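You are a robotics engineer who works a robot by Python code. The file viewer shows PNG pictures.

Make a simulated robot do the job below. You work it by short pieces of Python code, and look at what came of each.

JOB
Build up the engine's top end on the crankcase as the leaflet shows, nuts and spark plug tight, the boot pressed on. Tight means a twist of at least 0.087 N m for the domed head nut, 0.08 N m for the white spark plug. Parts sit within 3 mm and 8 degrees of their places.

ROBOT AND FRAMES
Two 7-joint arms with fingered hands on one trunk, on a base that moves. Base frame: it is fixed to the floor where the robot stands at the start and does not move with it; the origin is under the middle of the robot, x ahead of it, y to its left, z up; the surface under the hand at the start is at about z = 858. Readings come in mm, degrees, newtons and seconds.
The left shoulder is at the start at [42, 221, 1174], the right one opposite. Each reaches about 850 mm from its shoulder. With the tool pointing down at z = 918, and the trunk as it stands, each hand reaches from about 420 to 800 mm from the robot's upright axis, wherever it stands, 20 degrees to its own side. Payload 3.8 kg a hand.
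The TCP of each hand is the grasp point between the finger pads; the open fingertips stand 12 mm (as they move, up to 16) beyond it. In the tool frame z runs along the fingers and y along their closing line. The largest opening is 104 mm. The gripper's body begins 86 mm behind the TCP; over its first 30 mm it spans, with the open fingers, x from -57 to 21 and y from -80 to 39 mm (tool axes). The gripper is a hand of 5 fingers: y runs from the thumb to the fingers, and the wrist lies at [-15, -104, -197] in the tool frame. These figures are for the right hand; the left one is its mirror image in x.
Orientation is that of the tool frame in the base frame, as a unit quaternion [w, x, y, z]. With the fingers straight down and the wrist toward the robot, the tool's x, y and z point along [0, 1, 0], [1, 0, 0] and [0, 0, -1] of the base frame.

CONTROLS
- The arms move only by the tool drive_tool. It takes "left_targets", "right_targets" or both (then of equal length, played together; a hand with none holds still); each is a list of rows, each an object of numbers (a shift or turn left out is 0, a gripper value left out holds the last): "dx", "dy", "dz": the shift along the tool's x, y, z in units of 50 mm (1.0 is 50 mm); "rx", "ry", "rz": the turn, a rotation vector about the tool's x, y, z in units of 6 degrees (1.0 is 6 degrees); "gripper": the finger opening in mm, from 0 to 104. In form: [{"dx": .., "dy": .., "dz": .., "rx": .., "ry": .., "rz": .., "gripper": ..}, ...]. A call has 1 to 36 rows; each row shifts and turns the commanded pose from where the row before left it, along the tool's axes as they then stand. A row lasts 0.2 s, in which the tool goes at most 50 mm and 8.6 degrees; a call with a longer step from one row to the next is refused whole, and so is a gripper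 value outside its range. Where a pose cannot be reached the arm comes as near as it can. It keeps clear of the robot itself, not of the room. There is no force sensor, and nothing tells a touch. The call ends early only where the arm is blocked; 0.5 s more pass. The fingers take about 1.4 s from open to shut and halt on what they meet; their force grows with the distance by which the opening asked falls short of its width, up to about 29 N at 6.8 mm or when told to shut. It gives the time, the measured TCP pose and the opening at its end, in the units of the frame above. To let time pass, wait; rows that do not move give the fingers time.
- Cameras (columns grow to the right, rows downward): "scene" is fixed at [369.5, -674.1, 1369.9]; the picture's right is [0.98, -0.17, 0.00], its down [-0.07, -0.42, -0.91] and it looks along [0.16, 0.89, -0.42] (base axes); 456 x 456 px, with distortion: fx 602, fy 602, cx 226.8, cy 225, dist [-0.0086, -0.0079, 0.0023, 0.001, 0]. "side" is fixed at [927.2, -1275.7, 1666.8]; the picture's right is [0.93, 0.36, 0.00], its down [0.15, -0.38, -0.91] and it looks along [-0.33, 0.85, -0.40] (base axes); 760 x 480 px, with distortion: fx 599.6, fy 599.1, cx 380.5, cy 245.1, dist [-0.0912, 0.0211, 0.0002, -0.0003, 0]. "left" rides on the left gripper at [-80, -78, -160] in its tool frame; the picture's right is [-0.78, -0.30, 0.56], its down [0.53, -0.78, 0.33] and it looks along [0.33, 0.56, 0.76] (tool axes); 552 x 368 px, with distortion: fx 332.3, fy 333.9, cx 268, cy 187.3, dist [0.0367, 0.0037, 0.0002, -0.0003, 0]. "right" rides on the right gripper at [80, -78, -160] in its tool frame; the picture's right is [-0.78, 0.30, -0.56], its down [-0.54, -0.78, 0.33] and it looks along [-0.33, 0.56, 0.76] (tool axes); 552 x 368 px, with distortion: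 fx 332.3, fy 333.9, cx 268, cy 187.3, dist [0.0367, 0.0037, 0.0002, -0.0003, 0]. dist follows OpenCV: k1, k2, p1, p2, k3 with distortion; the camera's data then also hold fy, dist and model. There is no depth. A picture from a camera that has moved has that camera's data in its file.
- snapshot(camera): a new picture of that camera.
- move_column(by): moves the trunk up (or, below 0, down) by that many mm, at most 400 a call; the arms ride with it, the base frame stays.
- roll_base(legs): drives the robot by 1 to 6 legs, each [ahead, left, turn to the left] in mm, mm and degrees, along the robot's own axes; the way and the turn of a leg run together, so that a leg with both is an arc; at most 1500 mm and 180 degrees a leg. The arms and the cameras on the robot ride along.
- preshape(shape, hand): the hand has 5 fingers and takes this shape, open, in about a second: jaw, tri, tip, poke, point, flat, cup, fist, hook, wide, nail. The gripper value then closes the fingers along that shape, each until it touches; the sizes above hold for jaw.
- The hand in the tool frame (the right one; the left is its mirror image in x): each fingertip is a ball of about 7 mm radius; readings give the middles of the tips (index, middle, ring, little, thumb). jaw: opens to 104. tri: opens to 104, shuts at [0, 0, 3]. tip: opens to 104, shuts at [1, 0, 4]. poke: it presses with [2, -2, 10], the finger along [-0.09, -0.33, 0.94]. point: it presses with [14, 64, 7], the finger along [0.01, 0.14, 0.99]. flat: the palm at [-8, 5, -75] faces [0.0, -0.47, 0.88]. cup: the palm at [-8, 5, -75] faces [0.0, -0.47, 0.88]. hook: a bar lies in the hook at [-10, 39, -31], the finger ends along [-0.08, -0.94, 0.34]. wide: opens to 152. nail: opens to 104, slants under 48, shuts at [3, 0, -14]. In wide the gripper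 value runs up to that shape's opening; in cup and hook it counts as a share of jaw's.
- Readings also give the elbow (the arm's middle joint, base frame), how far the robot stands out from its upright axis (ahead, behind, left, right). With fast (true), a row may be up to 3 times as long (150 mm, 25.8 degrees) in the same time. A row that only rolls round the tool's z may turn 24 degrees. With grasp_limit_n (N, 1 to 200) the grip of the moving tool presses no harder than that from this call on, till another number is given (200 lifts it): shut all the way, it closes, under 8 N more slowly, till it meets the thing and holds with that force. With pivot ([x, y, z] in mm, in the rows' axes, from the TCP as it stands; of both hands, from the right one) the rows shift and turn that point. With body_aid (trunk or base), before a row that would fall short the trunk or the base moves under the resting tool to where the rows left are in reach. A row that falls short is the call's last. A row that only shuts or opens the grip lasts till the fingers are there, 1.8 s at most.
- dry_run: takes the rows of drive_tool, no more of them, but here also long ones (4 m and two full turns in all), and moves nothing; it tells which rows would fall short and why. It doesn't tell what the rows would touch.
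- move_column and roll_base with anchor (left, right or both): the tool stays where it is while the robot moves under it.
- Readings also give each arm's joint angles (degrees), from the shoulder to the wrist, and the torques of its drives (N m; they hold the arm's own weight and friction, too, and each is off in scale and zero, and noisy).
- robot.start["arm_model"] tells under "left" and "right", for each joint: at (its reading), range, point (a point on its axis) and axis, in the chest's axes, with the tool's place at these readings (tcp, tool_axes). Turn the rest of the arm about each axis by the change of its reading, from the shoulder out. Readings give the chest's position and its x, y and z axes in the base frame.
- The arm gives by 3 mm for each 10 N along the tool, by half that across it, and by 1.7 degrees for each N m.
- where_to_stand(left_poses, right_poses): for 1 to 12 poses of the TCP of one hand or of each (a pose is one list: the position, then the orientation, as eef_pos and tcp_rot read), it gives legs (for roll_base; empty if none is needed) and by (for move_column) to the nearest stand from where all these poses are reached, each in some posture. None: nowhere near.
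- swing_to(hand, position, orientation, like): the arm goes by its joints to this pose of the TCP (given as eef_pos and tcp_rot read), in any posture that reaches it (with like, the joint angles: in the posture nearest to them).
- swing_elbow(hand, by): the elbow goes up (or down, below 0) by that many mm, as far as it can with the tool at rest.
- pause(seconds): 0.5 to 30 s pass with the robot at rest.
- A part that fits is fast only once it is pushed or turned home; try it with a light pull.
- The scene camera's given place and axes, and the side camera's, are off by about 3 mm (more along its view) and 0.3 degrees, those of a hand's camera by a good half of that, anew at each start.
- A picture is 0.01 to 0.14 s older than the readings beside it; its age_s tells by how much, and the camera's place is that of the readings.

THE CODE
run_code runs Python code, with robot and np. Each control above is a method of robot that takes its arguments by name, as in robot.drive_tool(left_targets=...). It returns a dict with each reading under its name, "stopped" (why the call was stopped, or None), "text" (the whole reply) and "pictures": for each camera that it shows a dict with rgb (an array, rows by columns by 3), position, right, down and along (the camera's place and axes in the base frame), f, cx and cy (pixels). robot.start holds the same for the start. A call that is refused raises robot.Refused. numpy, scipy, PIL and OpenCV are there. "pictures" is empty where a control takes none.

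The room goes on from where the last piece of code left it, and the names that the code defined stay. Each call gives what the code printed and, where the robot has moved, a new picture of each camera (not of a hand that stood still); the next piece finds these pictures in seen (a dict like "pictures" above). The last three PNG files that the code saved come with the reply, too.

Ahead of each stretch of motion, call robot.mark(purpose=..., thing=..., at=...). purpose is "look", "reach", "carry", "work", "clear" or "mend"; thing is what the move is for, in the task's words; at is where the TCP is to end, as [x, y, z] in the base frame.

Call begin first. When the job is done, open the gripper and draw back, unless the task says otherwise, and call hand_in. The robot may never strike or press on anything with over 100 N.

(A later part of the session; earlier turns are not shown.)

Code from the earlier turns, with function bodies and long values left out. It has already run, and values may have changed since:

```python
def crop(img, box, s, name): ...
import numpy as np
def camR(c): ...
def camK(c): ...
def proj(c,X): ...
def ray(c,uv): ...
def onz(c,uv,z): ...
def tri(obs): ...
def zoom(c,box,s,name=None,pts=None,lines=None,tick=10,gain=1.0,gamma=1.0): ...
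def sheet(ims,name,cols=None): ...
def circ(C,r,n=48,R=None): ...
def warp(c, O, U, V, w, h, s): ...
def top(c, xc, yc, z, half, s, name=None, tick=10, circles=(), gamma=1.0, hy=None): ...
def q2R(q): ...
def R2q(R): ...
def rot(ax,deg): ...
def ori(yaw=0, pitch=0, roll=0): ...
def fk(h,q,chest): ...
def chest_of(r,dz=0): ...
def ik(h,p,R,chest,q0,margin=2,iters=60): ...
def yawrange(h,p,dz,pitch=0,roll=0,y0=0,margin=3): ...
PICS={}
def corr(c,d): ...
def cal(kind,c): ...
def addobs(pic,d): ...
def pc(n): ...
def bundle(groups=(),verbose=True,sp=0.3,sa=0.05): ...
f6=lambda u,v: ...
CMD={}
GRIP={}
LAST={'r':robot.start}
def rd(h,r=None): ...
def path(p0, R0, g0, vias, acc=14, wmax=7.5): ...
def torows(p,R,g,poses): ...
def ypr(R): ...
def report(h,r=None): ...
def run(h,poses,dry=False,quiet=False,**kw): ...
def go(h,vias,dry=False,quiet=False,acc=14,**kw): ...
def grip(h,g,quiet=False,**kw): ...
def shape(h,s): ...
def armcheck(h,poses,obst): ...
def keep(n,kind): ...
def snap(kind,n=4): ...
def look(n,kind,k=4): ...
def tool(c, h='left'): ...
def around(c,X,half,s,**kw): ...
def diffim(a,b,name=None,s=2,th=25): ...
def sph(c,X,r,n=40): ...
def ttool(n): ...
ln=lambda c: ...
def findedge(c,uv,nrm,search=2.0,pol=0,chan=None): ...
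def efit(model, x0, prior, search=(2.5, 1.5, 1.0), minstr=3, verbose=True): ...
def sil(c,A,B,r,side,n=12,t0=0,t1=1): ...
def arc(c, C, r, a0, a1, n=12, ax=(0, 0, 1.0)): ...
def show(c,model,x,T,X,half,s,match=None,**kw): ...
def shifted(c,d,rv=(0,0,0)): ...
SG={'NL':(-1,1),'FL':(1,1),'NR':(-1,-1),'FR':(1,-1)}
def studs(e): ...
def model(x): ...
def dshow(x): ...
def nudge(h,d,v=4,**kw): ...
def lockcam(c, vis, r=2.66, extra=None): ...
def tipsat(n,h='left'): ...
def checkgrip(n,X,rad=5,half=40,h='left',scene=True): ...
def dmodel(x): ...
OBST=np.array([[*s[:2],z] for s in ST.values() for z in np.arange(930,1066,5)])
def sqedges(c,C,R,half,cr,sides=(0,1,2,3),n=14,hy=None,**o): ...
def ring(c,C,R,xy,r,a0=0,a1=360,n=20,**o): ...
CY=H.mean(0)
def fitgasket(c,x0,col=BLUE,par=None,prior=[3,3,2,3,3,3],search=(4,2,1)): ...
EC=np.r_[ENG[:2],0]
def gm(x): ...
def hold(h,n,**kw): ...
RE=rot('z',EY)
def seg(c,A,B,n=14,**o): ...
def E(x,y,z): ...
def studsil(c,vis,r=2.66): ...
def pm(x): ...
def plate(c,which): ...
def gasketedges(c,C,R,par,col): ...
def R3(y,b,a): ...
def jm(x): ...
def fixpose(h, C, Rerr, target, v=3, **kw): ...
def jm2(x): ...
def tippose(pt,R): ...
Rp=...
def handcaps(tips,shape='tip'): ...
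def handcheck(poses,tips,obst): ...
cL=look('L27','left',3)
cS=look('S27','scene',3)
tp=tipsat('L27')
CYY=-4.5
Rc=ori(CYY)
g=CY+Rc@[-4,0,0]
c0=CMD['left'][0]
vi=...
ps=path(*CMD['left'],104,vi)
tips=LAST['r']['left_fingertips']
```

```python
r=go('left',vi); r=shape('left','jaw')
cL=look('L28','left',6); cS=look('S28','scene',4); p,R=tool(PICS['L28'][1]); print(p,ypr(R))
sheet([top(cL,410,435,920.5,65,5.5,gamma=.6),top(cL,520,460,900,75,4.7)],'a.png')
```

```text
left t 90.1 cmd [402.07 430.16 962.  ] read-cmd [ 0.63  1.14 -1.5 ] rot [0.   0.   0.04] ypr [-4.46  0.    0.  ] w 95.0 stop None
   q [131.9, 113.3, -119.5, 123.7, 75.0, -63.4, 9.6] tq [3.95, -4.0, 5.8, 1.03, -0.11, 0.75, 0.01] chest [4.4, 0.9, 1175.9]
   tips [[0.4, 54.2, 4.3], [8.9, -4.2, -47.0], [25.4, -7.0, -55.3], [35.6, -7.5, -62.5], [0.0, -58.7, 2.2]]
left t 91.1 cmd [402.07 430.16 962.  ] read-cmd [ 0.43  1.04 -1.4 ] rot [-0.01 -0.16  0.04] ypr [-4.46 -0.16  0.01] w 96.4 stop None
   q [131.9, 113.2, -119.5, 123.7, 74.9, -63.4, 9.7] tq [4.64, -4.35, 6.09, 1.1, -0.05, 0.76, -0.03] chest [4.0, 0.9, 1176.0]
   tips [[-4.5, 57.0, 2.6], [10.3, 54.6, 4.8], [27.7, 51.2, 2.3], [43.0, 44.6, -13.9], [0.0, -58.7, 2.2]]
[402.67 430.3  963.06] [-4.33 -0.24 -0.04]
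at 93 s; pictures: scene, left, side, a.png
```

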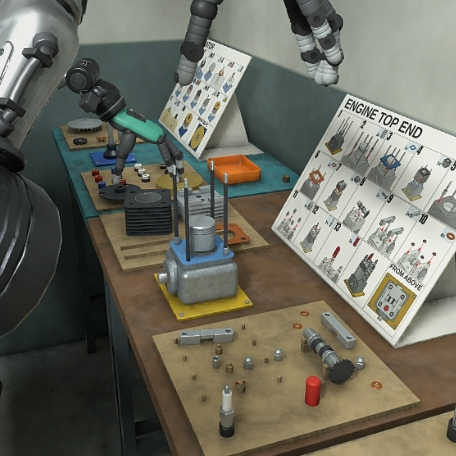

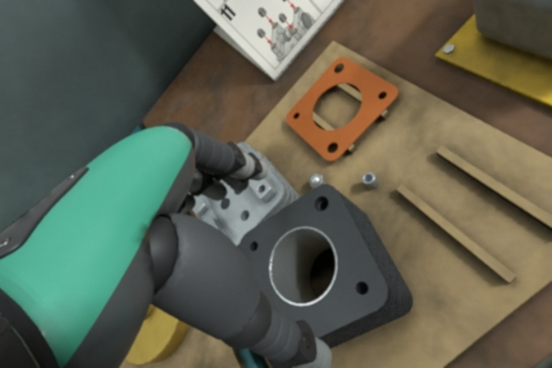

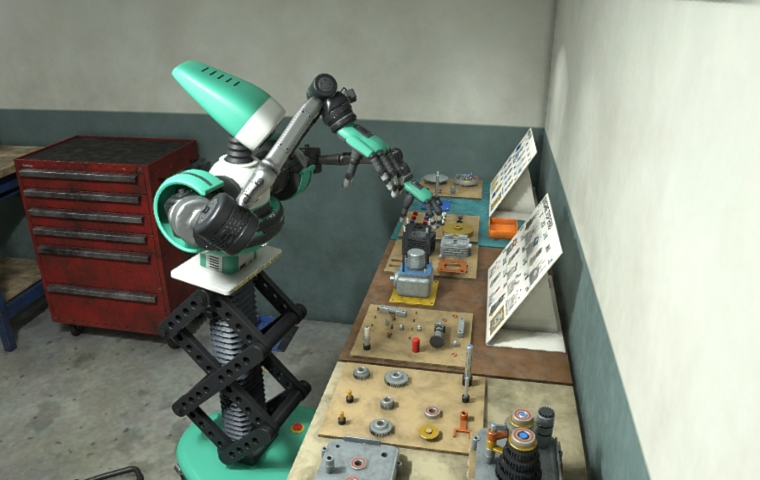

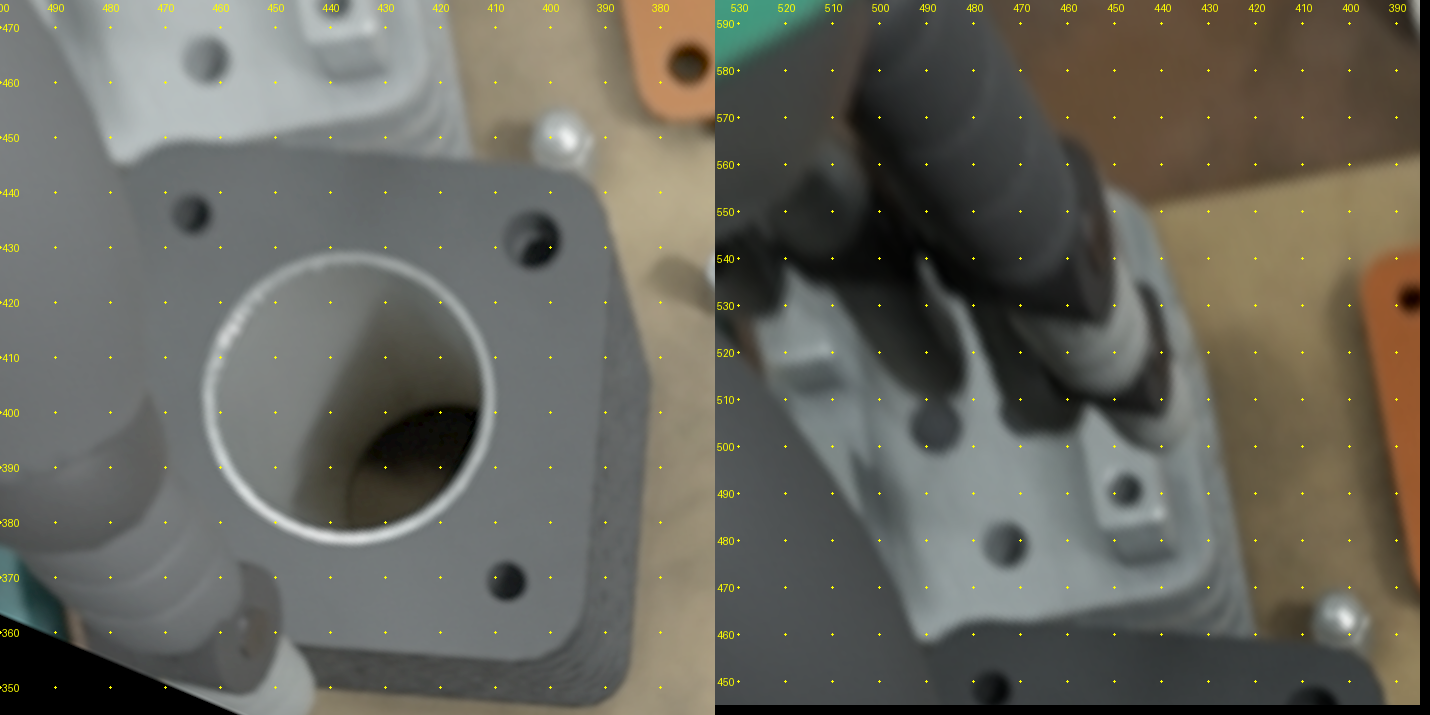

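```python
def cyledges(c,C,R,par,holes=('FR','NR','FL'),sides=True):
    h=31.06; H,rb,r1,r2=par; o={}
    f=lambda a,b_,n=10:(c,C+np.linspace(a,b_,n)@R.T,o)
    out=[ring(c,C,R,(0,0),rb,-170,170,n=50,pol=-1)]+[ring(c,C,R,(SG[k][0]*h,SG[k][1]*h),r1 if k in('FR','NL') else r2) for k in holes]
    if sides: out+=[f([H,-33,0],[H,-15,0],6),f([-H,-33,0],[-H,-10,0],8),f([33,-H,0],[-33,-H,0])]
    return out
def cm(x):
    b=shifted(cL,x[8:11]); C=x[:3]; R=rot('z',x[3])
    return cyledges(b,C,R,x[4:8])+[ring(cS0,C,R,(a*31.06,b_*31.06),r,w=.7) for a,b_,r in ((1,-1,x[6]),(-1,1,x[6]),(-1,-1,x[7]),(1,1,x[7]))]
cS0=pc('S13')
x,T=efit(cm,[402.6,436,920.5,-4.5,43.3,24.6,5.2,3.6,0,0,0],[2,2,1,2,1,1,1,1,1,1,1]); CP=x[4:8].copy(); CY=x[:3].copy(); CYY=x[3]
print('true tcp',p+x[8:11],'cmd',CMD['left'][0])
JAW=np.array([[-5.4,58.1,3.3],[11,58.4,3.8],[27.8,60.5,.6],[43.2,56.9,-19.5],[-.2,-58.9,2.1]])
tp=JAW@R.T+p
a=show(cL,cm,x,T,CY,100,3.5,gamma=.6,tick=20); b=zoom(cL,(180,130,280,210),7,gamma=.6,lines=[proj(cL,sph(cL,t,7)) for t in tp[:4]])
sheet([a,b],'a.png')
```

```text
fit [402.59 436.12 920.06  -4.29  45.34  26.44   5.24   3.56   0.03  -0.35  -0.53] sd [0.36 0.87 0.39 0.05 0.07 0.04 0.05 0.04 0.37 0.87 0.42] rms 0.13
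true tcp [402.69 429.95 962.53] cmd [402.07 430.16 962.  ]
at 93 s; pictures: a.png
```

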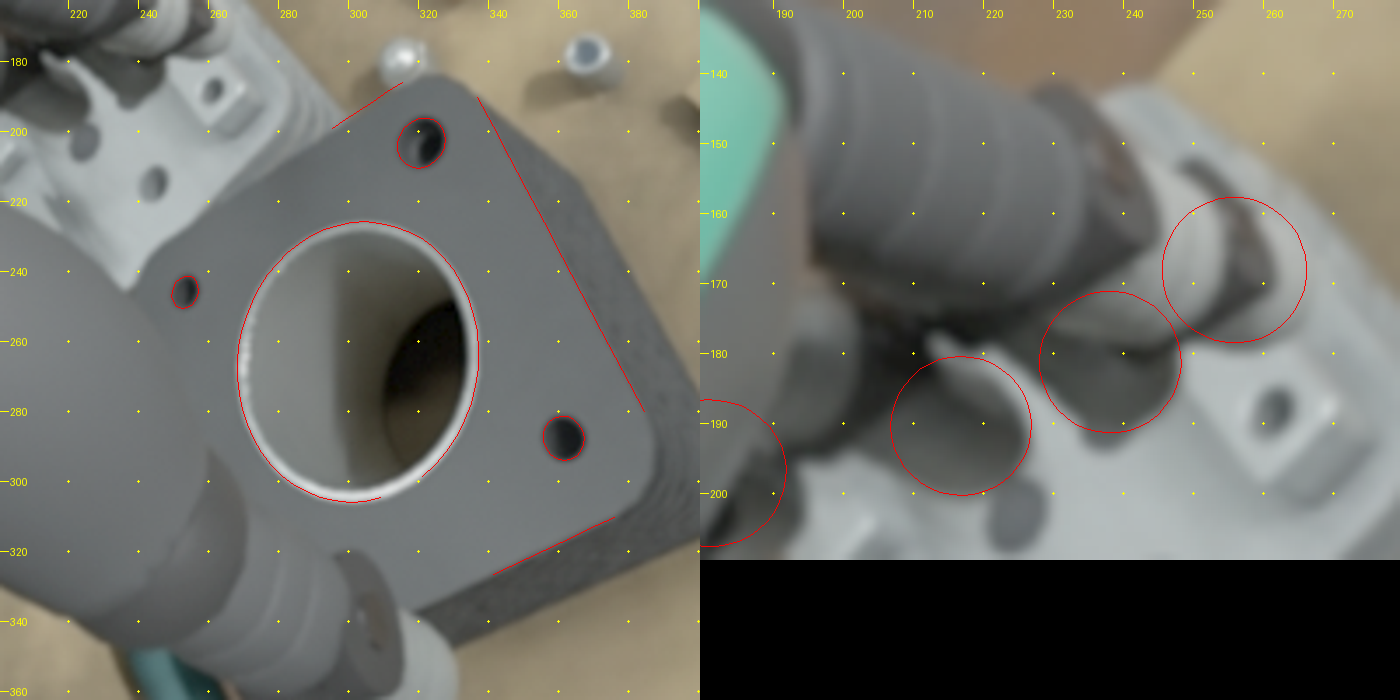

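```python
c0=CMD['left'][0]; g=c0+[0.1,2.2,0]; g[2]=916.6
r=go('left',[dict(p=[g[0],g[1],940],R=ori(-4.4),v=15,b=8),dict(p=g,v=10)],grasp_limit_n=20)
def fitcyl(c,x0,prior=[3,3,2,3,3,3],holes=('FR','NR','FL')):
    m=lambda x: cyledges(c,x[:3],R3(*x[3:6]),CP,holes)
    x,T=efit(m,x0,prior,search=(4,2,1)); return x,m,T
cL=look('L29','left',3); xa,m,T=fitcyl(cL,[*CY,CYY,0,0]); p,R=tool(PICS['L29'][1]); print('in tool',R.T@(xa[:3]-p))
r=grip('left',82)
cL=look('L30','left',3); cS=look('S30','scene',3); xb,m,T=fitcyl(cL,xa); p,R=tool(PICS['L30'][1]); print('in tool',R.T@(xb[:3]-p))
sheet([show(cL,m,xb,T,xb[:3],115,2.8,gamma=.6,tick=20),zoom(cS,(105,140,195,240),6.5,gamma=.6)],'a.png')
```

```text
left t 96.0 cmd [402.17 432.36 916.6 ] read-cmd [-0.77  1.64 -1.3 ] rot [-0.01 -0.16 -0.06] ypr [-4.46 -0.16  0.01] w 97.7 stop None
   q [128.0, 113.6, -124.1, 122.5, 71.4, -55.5, 9.7] tq [4.03, -3.62, 6.02, 1.5, -0.11, 0.77, 0.01] chest [4.0, 0.9, 1176.0]
   tips [[-4.5, 57.0, 2.6], [11.0, 58.9, 2.7], [27.2, 60.2, -0.2], [42.6, 53.6, -16.3], [0.0, -58.7, 2.2]]
fit [402.54 436.45 919.38  -4.27   0.19   0.09] sd [0.15 0.1  0.29 0.08 0.22 0.16] rms 0.20
in tool [ 3.93  0.49 -2.5 ]
left t 99.5 cmd [402.17 432.36 916.6 ] read-cmd [-2.37  1.84  1.2 ] rot [ 0.    0.   -0.06] ypr [-4.46  0.    0.  ] w 92.9 stop None
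   q [128.0, 113.7, -124.1, 122.6, 71.4, -55.7, 9.6] tq [4.7, -3.59, 6.01, 1.15, -0.02, 1.13, 0.0] chest [3.2, -0.0, 1175.0]
   tips [[-6.6, 53.5, 5.5], [10.7, 52.8, 5.2], [27.9, 51.2, -0.3], [43.3, 50.9, -15.8], [0.2, -47.9, 3.3]]
fit [402.05 436.55 919.7   -4.35   0.08  -0.07] sd [0.17 0.11 0.31 0.08 0.23 0.15] rms 0.19
in tool [ 4.06  1.94 -1.9 ]
at 100 s; pictures: scene, left, side, a.png
```

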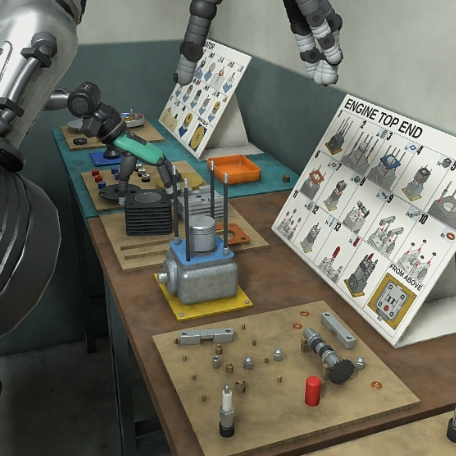

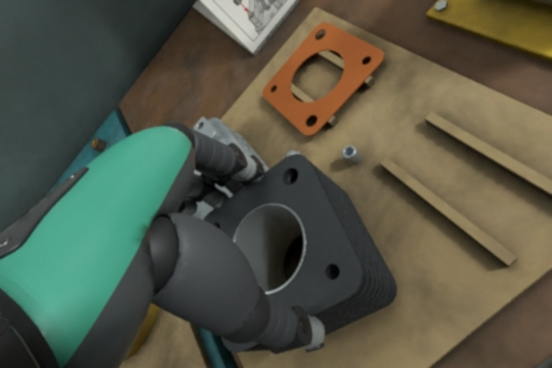

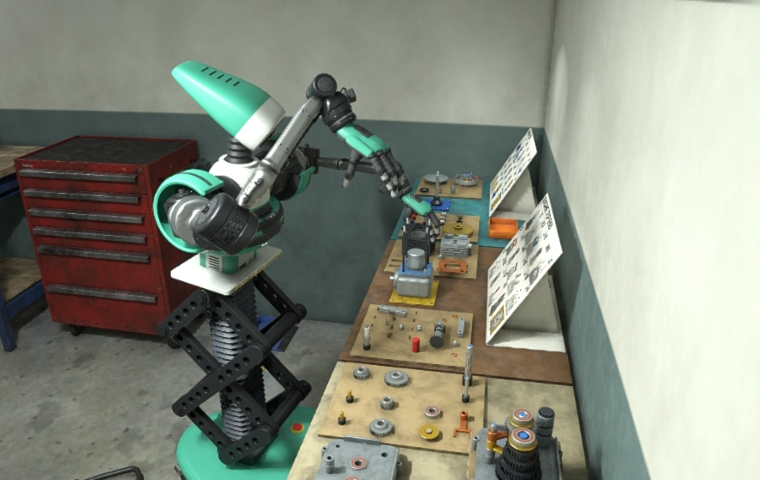

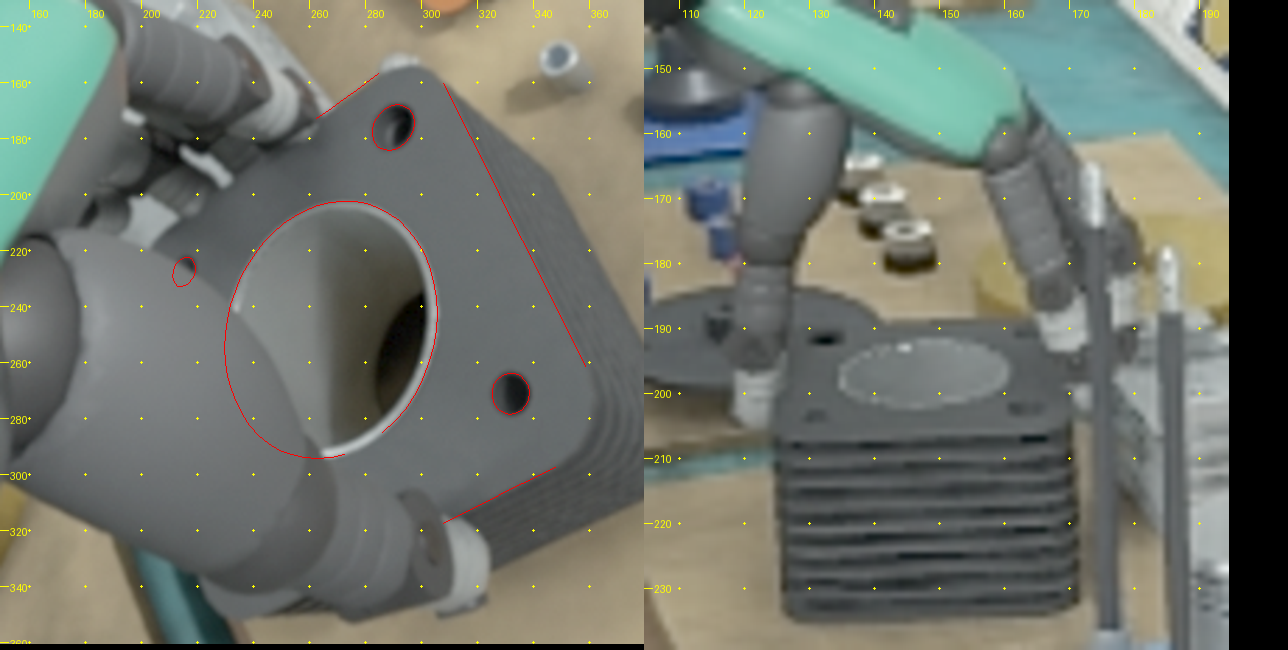

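```python
robot.mark(purpose='carry',thing='cylinder',at=[474,176,1010])
r=nudge('left',[0,0,15],v=4)
cL=look('L31','left',3); cS=look('S31','scene',3); p,R=tool(PICS['L31'][1]); xb,m,T=fitcyl(cL,[*(p+R@[4,2,-1.5]),CYY,0,0],holes=('FR','NR')); inh=R.T@(xb[:3]-p); print('in tool',inh)
sheet([show(cL,m,xb,T,xb[:3],115,2.4,gamma=.6,tick=20),zoom(cS,(105,140,195,240),5.5,gamma=.6)],'a.png')
```

```text
left t 101.0 cmd [402.17 432.36 931.6 ] read-cmd [-0.07  0.94  1.  ] rot [-0.01 -0.16 -0.06] ypr [-4.46 -0.16  0.01] w 83.6 stop None
   q [128.2, 113.4, -121.5, 123.1, 72.9, -57.9, 9.6] tq [3.8, -3.94, 6.04, 1.37, -0.05, 0.62, -0.01] chest [4.9, -0.1, 1175.8]
   tips [[-5.6, 46.7, 3.8], [11.7, 48.1, 3.8], [26.8, 48.0, 0.2], [42.5, 48.4, -14.9], [-0.1, -46.6, 3.1]]
fit [405.77 433.12 934.28  -2.42   5.61  -1.9 ] sd [1.15 0.41 1.71 0.72 0.6  0.92] rms 0.19
in tool [ 0.79  3.52 -1.73]
at 101 s; pictures: scene, left, side, a.png
```

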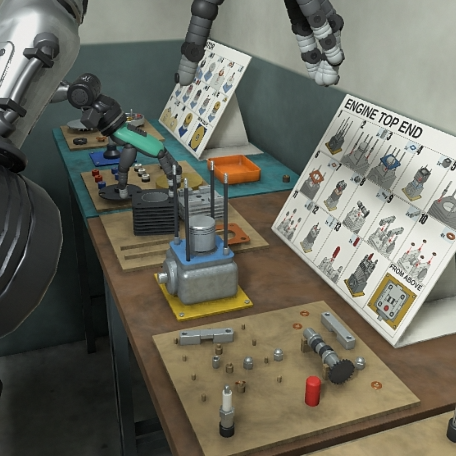

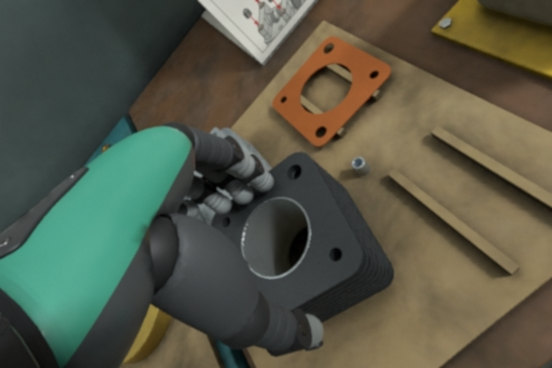

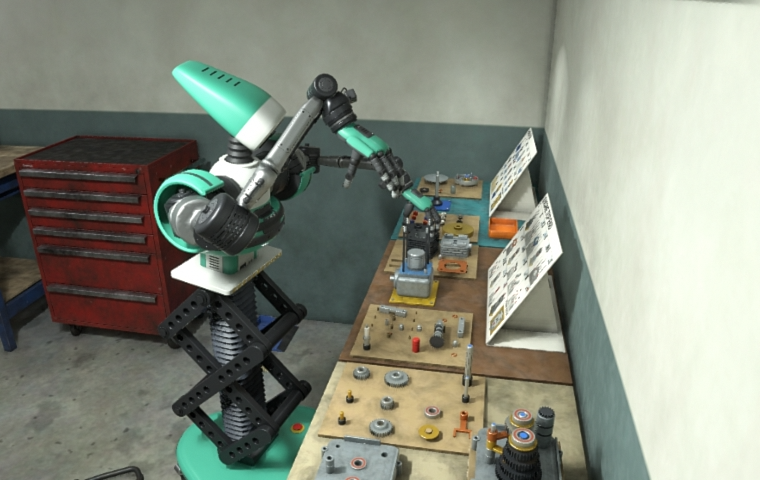

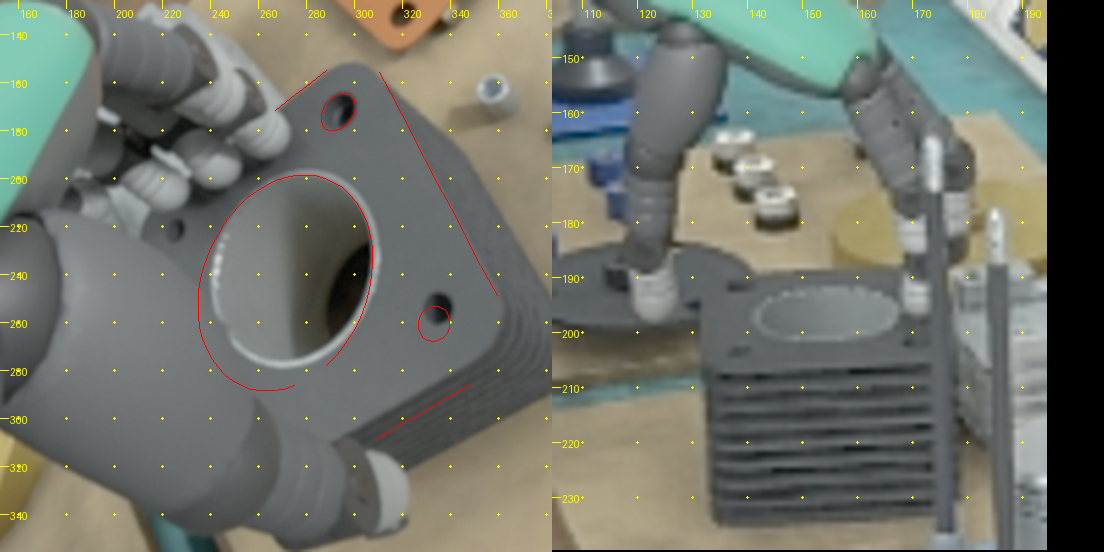

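```python
cL=look('L31','left',4); cS=look('S31','scene',4)
c0_=onz(cL,(276,237.5),920); print(c0_)
xb,m,T=fitcyl(cL,[*c0_,-4,0,0],prior=[3,3,1,3,.3,.3]); CY=xb[:3].copy(); CYY=xb[3]
sheet([zoom(pc('L17'),(130,285,225,368),8),zoom(pc('L20'),(70,40,200,155),6)],'a.png')
sheet([zoom(pc('L28'),(185,135,305,255),6),zoom(pc('S25'),(170,180,232,228),13)],'b.png')
```

```text
[412.96 434.3  920.  ]
fit [416.22 436.34 918.1   -2.42  -0.22  -0.08] sd [0.11 0.08 0.2  0.06 0.15 0.12] rms 0.17
at 101 s; pictures: a.png, b.png
```

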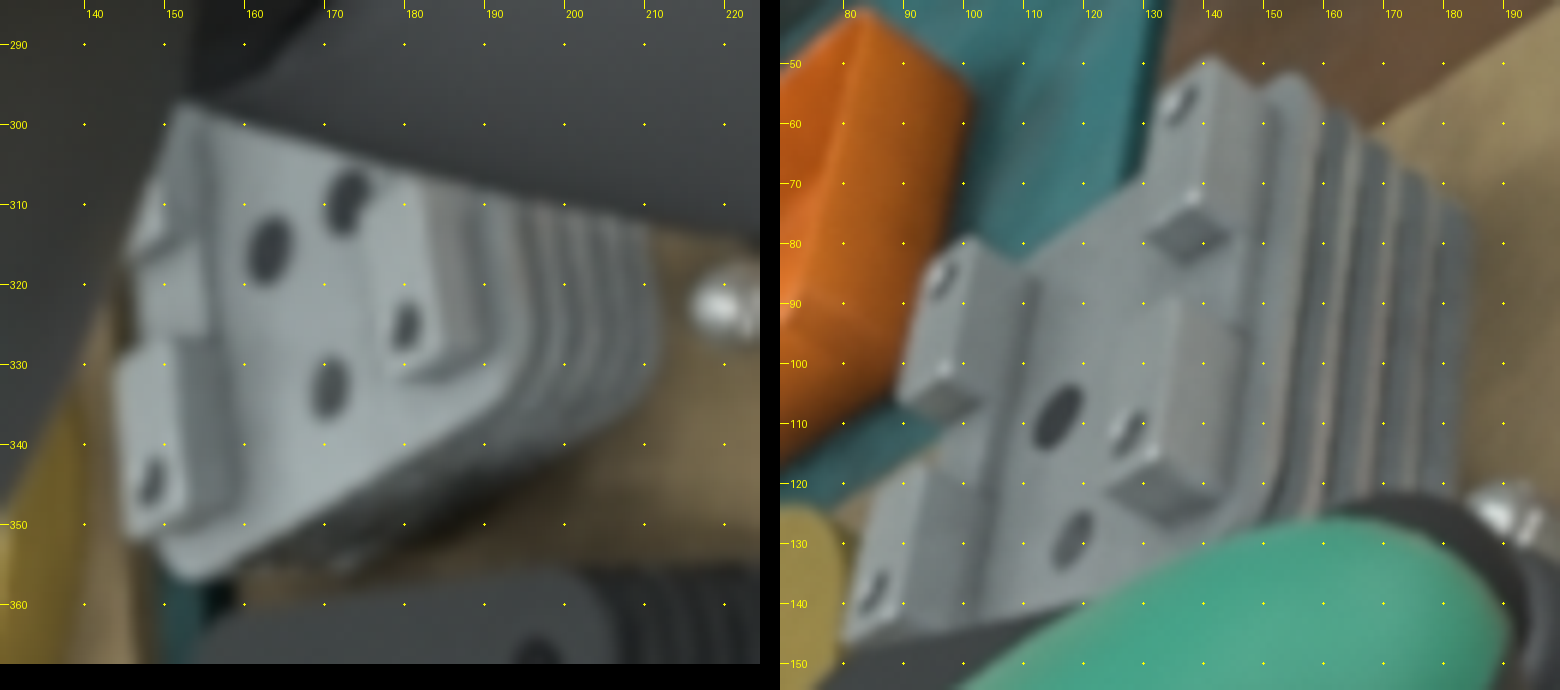

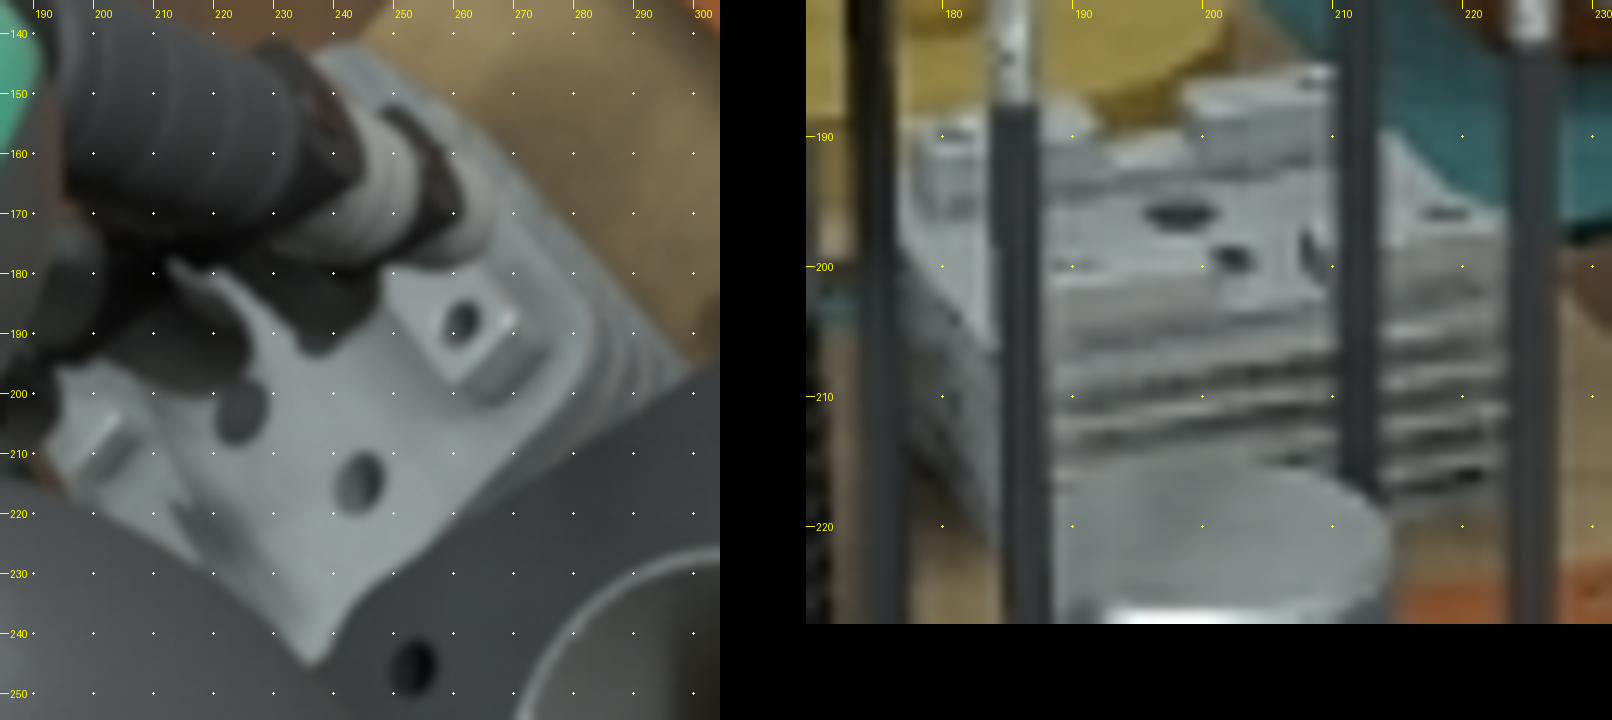

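```python
a,b,c,s=pc('L17'),pc('L20'),pc('L28'),pc('S25')
HO={'NR':[(a,(180.2,325.2)),(b,(127.6,111.6)),(c,(261.5,188.3))],'NL':[(a,(148.3,344.8)),(b,(85.5,138)),(s,(181,190))],'FR':[(b,(136.6,57)),(s,(218.7,196))],'FL':[(b,(96.8,86.2)),(s,(209,185))],
'plug':[(a,(170.7,333)),(b,(118.3,129.6)),(c,(244.4,215))],'valveL':[(a,(163.2,315.8)),(b,(115.8,109)),(c,(224.7,203.2)),(s,(198.2,196))]}
HP={}
for k,o in HO.items(): HP[k],rr=tri(o); print(k,HP[k],rr)
HC=np.mean([HP[k] for k in SG],0); d=HP['FR']+HP['FL']-HP['NR']-HP['NL']; HY=np.degrees(np.arctan2(d[1],d[0])); print(HC,HY)
for k in HP: print(k,rot('z',-HY)@(HP[k]-HC))
print('ped near end',[rot('z',-HY)@(onz(c,uv,HC[2])-HC) for uv in ((260,199),(270,187.5))])
print('deck edge',[rot('z',-HY)@(onz(c,uv,HP['plug'][2])-HC) for uv in ((270,210.5),(262,218),(281,182),(272,168))])
```

```text
NR [487.26 445.54 904.27] [-0.62  0.13  0.29 -0.04  0.14 -0.04]
NL [475.53 505.12 904.5 ] [ 0.12 -0.02  0.11  0.13  0.12 -0.6 ]
FR [548.12 457.41 904.14] [ 0.05  0.02  0.01 -0.14]
FL [536.85 518.33 904.41] [-0.18 -0.06  0.03  0.48]
plug [484.66 477.12 892.06] [-0.62  0.02  0.23 -0.15  0.27  0.11]
valveL [510.3  492.15 892.5 ] [-0.5  -0.01  0.1  -0.04  0.3   0.09  0.18 -0.05]
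[511.94 481.6  904.33] 11.60103038684013
NR [-31.43 -30.36  -0.06]
NL [-30.93  30.36   0.17]
FR [ 30.58 -30.98  -0.19]
FL [31.79 30.98  0.08]
plug [-27.62   1.09 -12.27]
valveL [  0.52  10.66 -11.83]
ped near end [array([-38.25, -23.26,   0.  ]), array([-37.88, -36.53,   0.  ])]
deck edge [array([-45.39, -20.69, -12.27]), array([-44.52, -10.69, -12.27]), array([-32.93, -44.82, -12.27]), array([-13.91, -47.2 , -12.27])]
at 101 s; pictures: none, as the robot has not moved
```

```python
def cm2(x):
    b=shifted(cL,x[4:7]); C=x[:3]; R=rot('z',x[3])
    return cyledges(b,C,R,CP,('FR','NR','FL'))+[ring(cS,C,R,(a*31.06,b_*31.06),r,w=.7) for a,b_,r in ((-1,1,CP[2]),(-1,-1,CP[3]))]+[ring(cS,C,R,(0,0),25.6,w=0.01)]
x,T=efit(cm2,[415,435.5,920,-2.4,0,0,0],[2,2,.2,2,1,1,1.5]); CY=x[:3].copy(); CYY=x[3]
Rc=ori(CYY-90,-4); g=CY+rot('z',CYY-90)@[0.3,-4,0]; g[2]=920-7-1.9; g=g-[0.2,0.5,0.4]
robot.mark(purpose='mend',thing='cylinder',at=g.tolist())
c0=CMD['left'][0]
vi=[dict(p=c0+[0,0,14],g=96,v=12,b=8),dict(p=[g[0],g[1],948],R=Rc,g=104,v=12,w=8,b=8),dict(p=[g[0],g[1],938],v=10)]
ps=path(*CMD['left'],GRIP['left'],vi); r=run('left',ps,dry=True); armcheck('left',ps,OBST)
```

```text
fit [416.25 435.83 919.95  -2.39   0.14  -0.44   1.64] sd [0.5  0.68 0.19 0.06 0.5  0.68 0.23] rms 0.15
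14 rows: every row is in reach
left fingertips at the last pose, as now bent (base frame): [[404.0, 390.0, 932.0], [421.0, 388.0, 932.0], [437.0, 387.0, 936.0], [453.0, 386.0, 951.0], [414.0, 484.0, 939.0]]
{'fore': 251, 'wrist': 223, 'cam': 168, 'upper': 344} q [ 129.   83. -131.   87.  128.  -83.  -95.] e 0.1
at 101 s; pictures: scene, side
```

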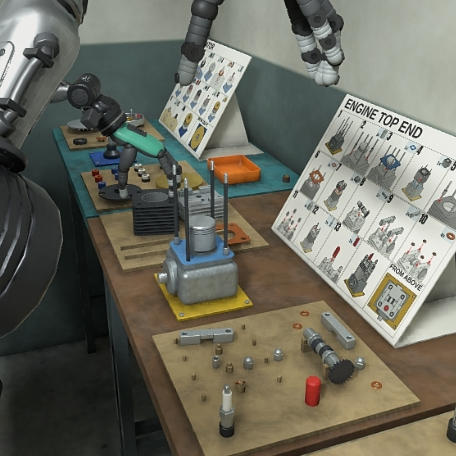

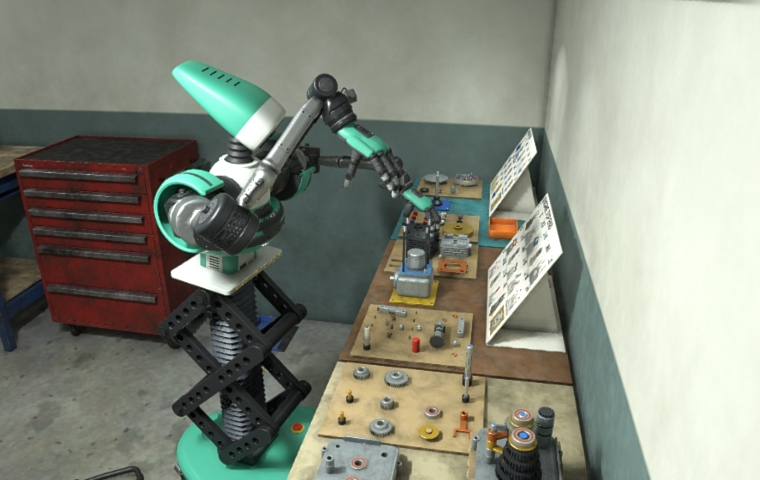

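```python
r=go('left',vi)
cL=look('L32','left',4); cS=look('S32','scene',4); p,R=tool(PICS['L32'][1])
xa,m,T=fitcyl(cL,[*CY,CYY-90,0,0],prior=[3,3,2,3,.5,.5],holes=('FR','NR')); print('cyl - tcp (turned)',rot('z',90-CYY)@(xa[:3]-p),ypr(R))
sheet([show(cL,m,xa,T,xa[:3],115,2.6,gamma=.6,tick=20),zoom(cS,(115,140,205,240),6,gamma=.6)],'a.png')
```

```text
left t 104.2 cmd [412.04 435.19 938.  ] read-cmd [-0.24  0.31  0.9 ] rot [-0.1  -0.03  0.09] ypr [-92.29   3.9    0.04] w 98.3 stop None
   q [124.9, 82.8, -126.2, 86.1, 127.3, -83.8, -94.6] tq [9.59, -3.35, 6.19, 0.17, 0.66, -0.02, 0.02] chest [3.5, 0.3, 1177.6]
   tips [[-6.1, 54.8, 3.8], [11.3, 59.2, 4.6], [27.9, 59.2, 0.6], [43.8, 54.4, -16.4], [0.4, -59.0, 1.8]]
fit [415.15 435.01 919.99 -92.48  -0.13   0.18] sd [0.09 0.08 0.21 0.12 0.21 0.18] rms 0.18
cyl - tcp (turned) [ -1.07   4.9  -19.97] [-92.37   3.88  -0.09]
at 104 s; pictures: scene, left, side, a.png
```

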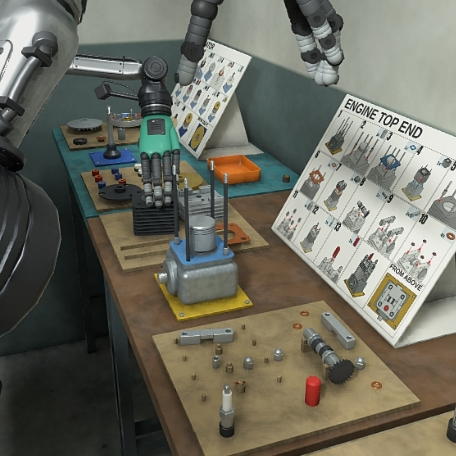

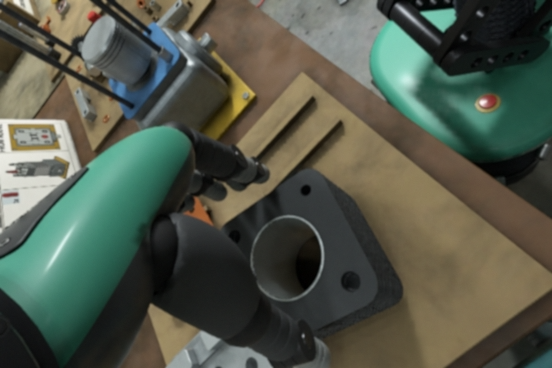

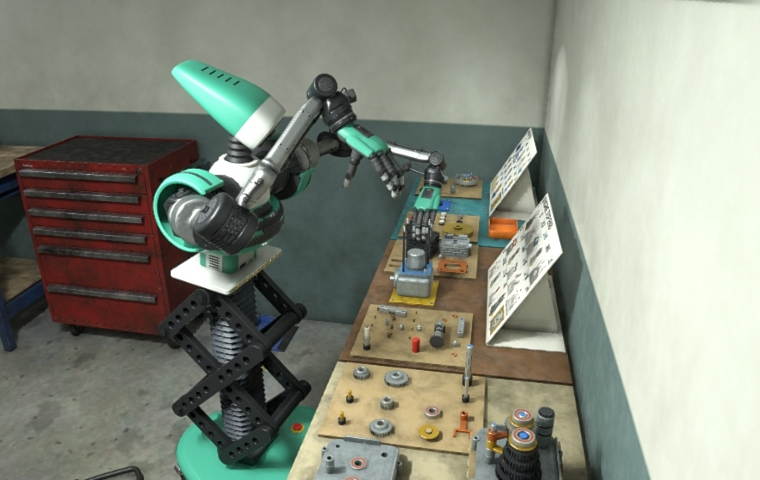

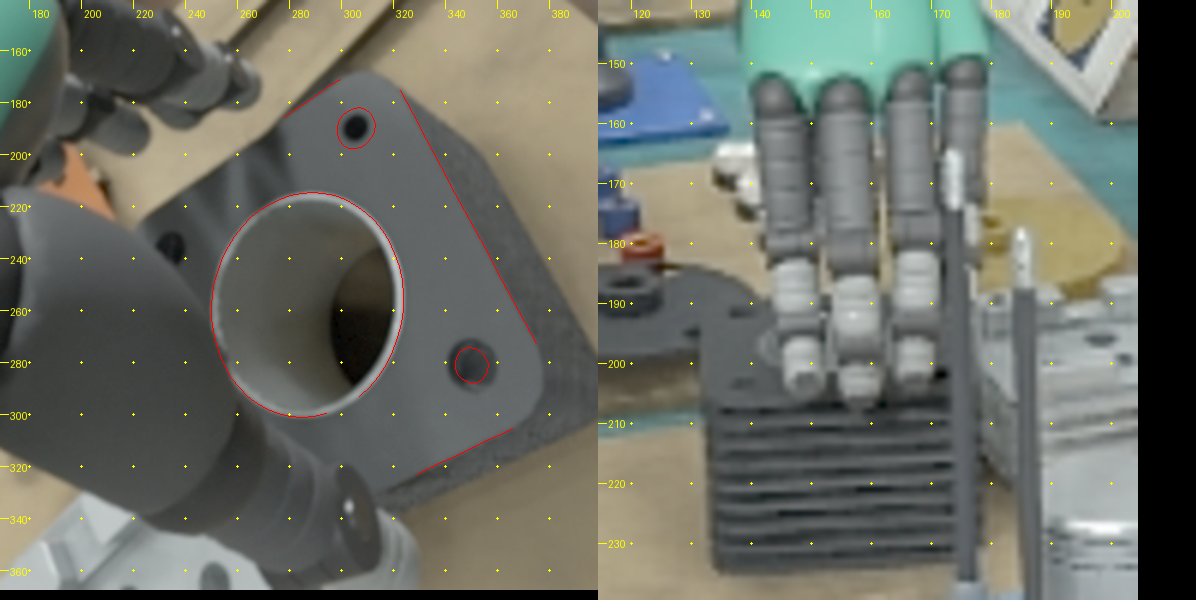

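```python
def cyledges(c,C,R,par,holes=('FR','NR','FL'),turn=0,sides=True,a0=-150,a1=100):
    h=31.06; H,rb,r1,r2=par; o={}; Q=R@rot('z',turn)
    f=lambda a,b_,n=10:(c,C+np.linspace(a,b_,n)@Q.T,o)
    out=[ring(c,C,Q,(0,0),rb,-190,70,n=44,pol=-1)]+[ring(c,C,R,(SG[k][0]*h,SG[k][1]*h),r1 if k in('FR','NL') else r2) for k in holes]
    if sides: out+=[f([H,-33,0],[H,-17,0],6),f([-H,-33,0],[-H,-14,0],8),f([33,-H,0],[-33,-H,0])]
    return out
def cylnow(n,x0,k=2):
    c=look(n,'left',k); m=lambda x: cyledges(c,x[:3],R3(*x[3:6]),CP,('NR','NL'),-90)
    x,T=efit(m,x0,[3,3,2,3,3,3],search=(4,2,1)); p,R=tool(PICS[n][1]); print('in tool',R.T@(x[:3]-p)); return x,c,m,T
c0=CMD['left'][0]; g=c0+[0.7,-0.6,0]; g[2]=910.3
r=go('left',[dict(p=[g[0],g[1],932],v=6,b=3),dict(p=g,v=7)],grasp_limit_n=200)
xa,cL,m,T=cylnow('L33',[*CY,CYY,0,0])
r=grip('left',80)
for i in range(3): r=hold('left',3)
xb,cL,m,T=cylnow('L34',xa); cS=look('S34','scene',3); cD=look('D34','side',3)
sheet([show(cL,m,xb,T,xb[:3],115,2.6,gamma=.6,tick=20),zoom(cS,(115,140,205,240),6,gamma=.6)],'a.png')
```

```text
left t 105.7 cmd [412.74 434.59 910.3 ] read-cmd [1.96 0.31 0.  ] rot [ 0.02  0.2  -0.01] ypr [-92.42   4.01  -0.2 ] w 98.3 stop None
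   q [120.9, 81.5, -127.0, 85.0, 128.4, -79.9, -97.1] tq [8.98, -2.92, 5.83, -0.14, 0.65, -0.1, -0.05] chest [3.4, 0.0, 1177.7]
   tips [[-6.0, 56.4, 4.4], [11.3, 59.2, 4.6], [27.9, 59.2, 0.6], [43.8, 54.4, -16.4], [0.4, -59.0, 1.8]]
fit [415.01 435.68 919.03  -2.28  -0.38   0.5 ] sd [0.09 0.11 0.27 0.09 0.2  0.23] rms 0.24
in tool [ 2.49 -3.05 -8.25]
left t 107.1 cmd [412.74 434.59 910.3 ] read-cmd [1.36 2.31 0.7 ] rot [-0.21  0.08  0.1 ] ypr [-92.3    3.78  -0.08] w 85.2 stop None
   q [120.8, 81.4, -127.0, 84.7, 128.6, -80.0, -97.6] tq [8.53, -3.3, 5.81, 1.0, 1.26, -0.12, 0.07] chest [3.3, 0.7, 1177.7]
   tips [[-5.7, 48.9, 3.6], [11.2, 49.1, 2.9], [27.2, 48.6, 0.4], [42.7, 47.0, -14.3], [-1.2, -49.8, 3.1]]
left t 108.2 cmd [412.74 434.59 910.3 ] read-cmd [1.36 2.11 0.4 ] rot [-0.22 -0.03  0.09] ypr [-92.29   3.78   0.04] w 83.3 stop None
   q [120.8, 81.5, -127.0, 84.8, 128.5, -79.9, -97.4] tq [8.98, -3.29, 5.87, 0.8, 1.14, -0.09, 0.03] chest [3.4, 0.6, 1177.6]
   tips [[-5.7, 48.9, 3.6], [11.2, 49.1, 2.9], [27.2, 48.6, 0.4], [42.7, 47.0, -14.3], [-0.5, -49.0, 2.7]]
left t 109.1 cmd [412.74 434.59 910.3 ] read-cmd [1.26 1.81 0.4 ] rot [-0.21  0.08  0.21] ypr [-92.18   3.78  -0.07] w 83.5 stop None
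   q [120.8, 81.5, -127.0, 84.9, 128.5, -79.8, -97.3] tq [9.09, -3.29, 5.85, 0.61, 1.06, -0.17, -0.01] chest [3.4, 0.6, 1177.7]
   tips [[-5.7, 48.9, 3.6], [11.2, 49.1, 2.9], [27.2, 48.6, 0.4], [42.7, 47.0, -14.3], [-0.5, -50.7, 3.4]]
left t 109.8 cmd [412.74 434.59 910.3 ] read-cmd [1.16 1.81 0.3 ] rot [-0.22 -0.03  0.21] ypr [-92.18   3.78   0.04] w 83.4 stop None
   q [120.8, 81.5, -127.0, 84.9, 128.5, -79.8, -97.4] tq [9.13, -3.43, 5.93, 0.52, 1.03, -0.17, 0.0] chest [3.3, 0.6, 1177.7]
   tips [[-5.7, 48.9, 3.6], [11.2, 49.1, 2.9], [28.2, 49.7, 0.6], [42.7, 47.0, -14.3], [-0.5, -50.7, 3.4]]
fit [415.28 437.07 919.72  -1.88  -0.42   0.6 ] sd [0.11 0.14 0.32 0.1  0.18 0.26] rms 0.25
in tool [ 2.48 -1.84 -9.17]
at 110 s; pictures: scene, left, side, a.png
```

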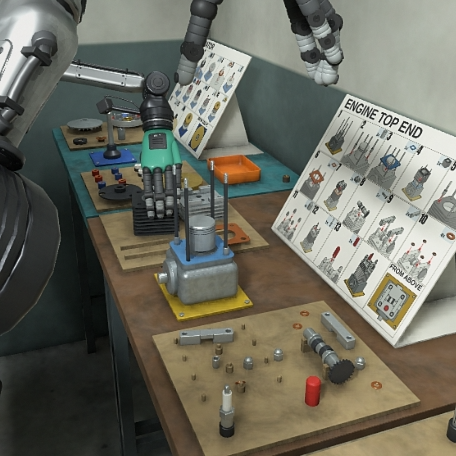

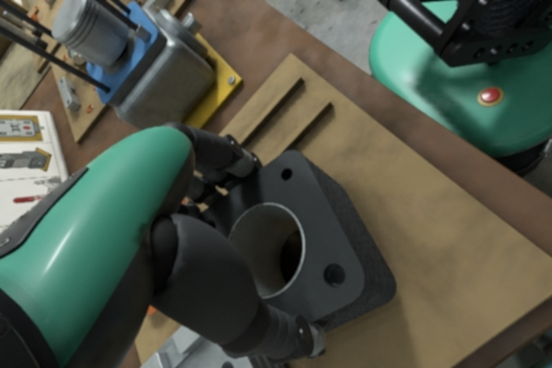

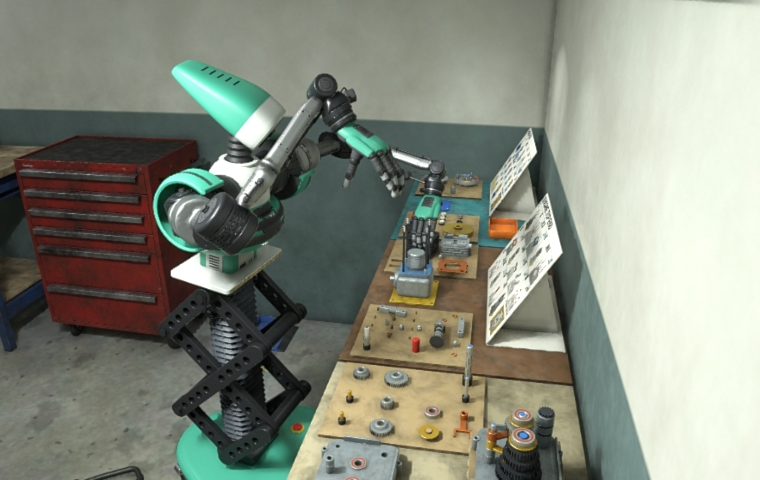

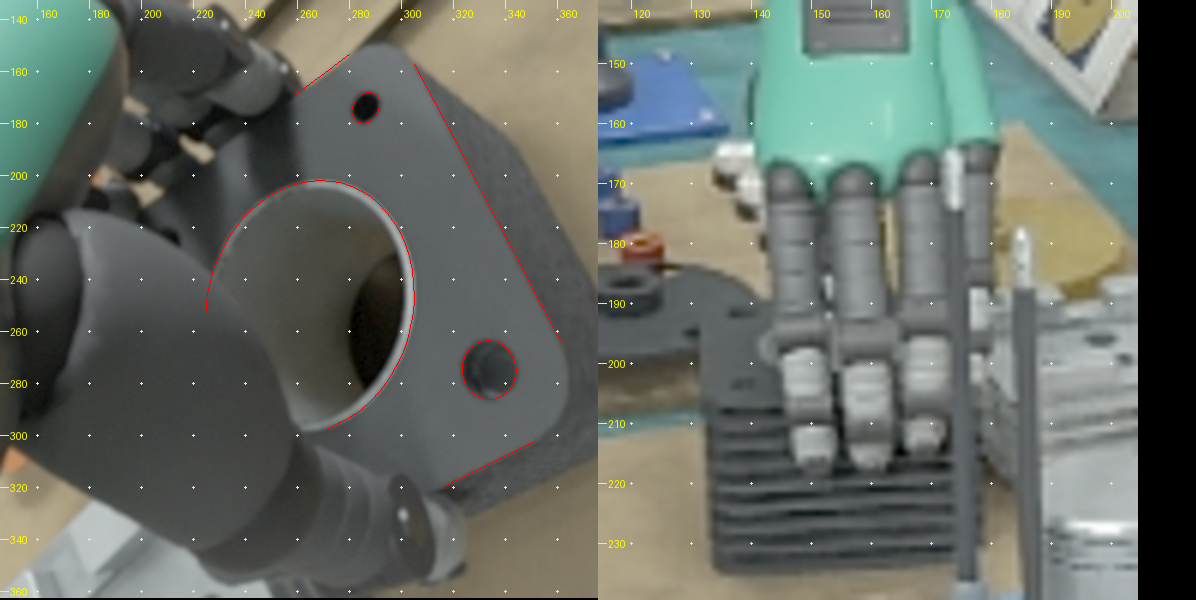

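```python
r=grip('left',70); r=hold('left',3)
xb,cL,m,T=cylnow('L35',xb)
r=nudge('left',[0,0,6],v=1.2)
xb,cL,m,T=cylnow('L36',[xb[0],xb[1],xb[2]+4,xb[3],0,0]); cS=look('S36','scene',3)
sheet([show(cL,m,xb,T,xb[:3],115,2.6,gamma=.6,tick=20),zoom(cS,(115,140,205,240),6,gamma=.6)],'a.png')
```

```text
left t 110.6 cmd [412.74 434.59 910.3 ] read-cmd [1.16 2.21 0.4 ] rot [-0.33 -0.03  0.09] ypr [-92.29   3.67   0.04] w 82.6 stop None
   q [120.8, 81.5, -127.0, 84.8, 128.6, -79.9, -97.6] tq [8.49, -4.04, 5.84, 0.59, 1.3, -0.15, 0.02] chest [3.3, 0.8, 1177.7]
   tips [[-5.7, 48.9, 3.6], [11.2, 49.1, 2.9], [26.5, 49.0, -0.6], [43.5, 46.3, -13.4], [-0.3, -49.1, 2.4]]
left t 111.3 cmd [412.74 434.59 910.3 ] read-cmd [1.26 2.21 0.4 ] rot [-0.21  0.08  0.1 ] ypr [-92.3    3.78  -0.08] w 82.5 stop None
   q [120.8, 81.5, -127.0, 84.8, 128.7, -79.9, -97.6] tq [8.86, -3.63, 5.81, 0.77, 1.22, -0.17, 0.04] chest [3.3, 0.8, 1177.7]
   tips [[-5.7, 48.9, 3.6], [11.2, 49.1, 2.9], [26.5, 49.0, -0.6], [43.5, 46.3, -13.4], [-0.2, -49.7, 2.6]]
fit [415.24 434.27 918.89  -1.73  -0.44   0.51] sd [0.1  0.14 0.3  0.1  0.19 0.24] rms 0.23
in tool [ 2.43 -1.32 -9.19]
left t 112.7 cmd [412.74 434.59 916.3 ] read-cmd [ 1.16  1.21 -2.4 ] rot [-0.21  0.31  0.22] ypr [-92.19   3.78  -0.3 ] w 82.6 stop None
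   q [121.1, 81.7, -126.5, 85.2, 128.1, -80.5, -96.8] tq [13.68, -4.31, 8.87, -0.12, 1.68, -0.45, 0.08] chest [3.7, 0.0, 1176.4]
   tips [[-5.7, 48.9, 3.6], [10.7, 50.0, 3.7], [28.2, 49.1, -0.2], [42.5, 46.4, -13.9], [0.4, -49.4, 3.6]]
fit [415.61 434.3  922.19  -1.84   0.53   0.83] sd [0.1  0.14 0.3  0.1  0.18 0.25] rms 0.24
in tool [ 2.56 -0.6  -8.37]
at 113 s; pictures: scene, left, side, a.png
```

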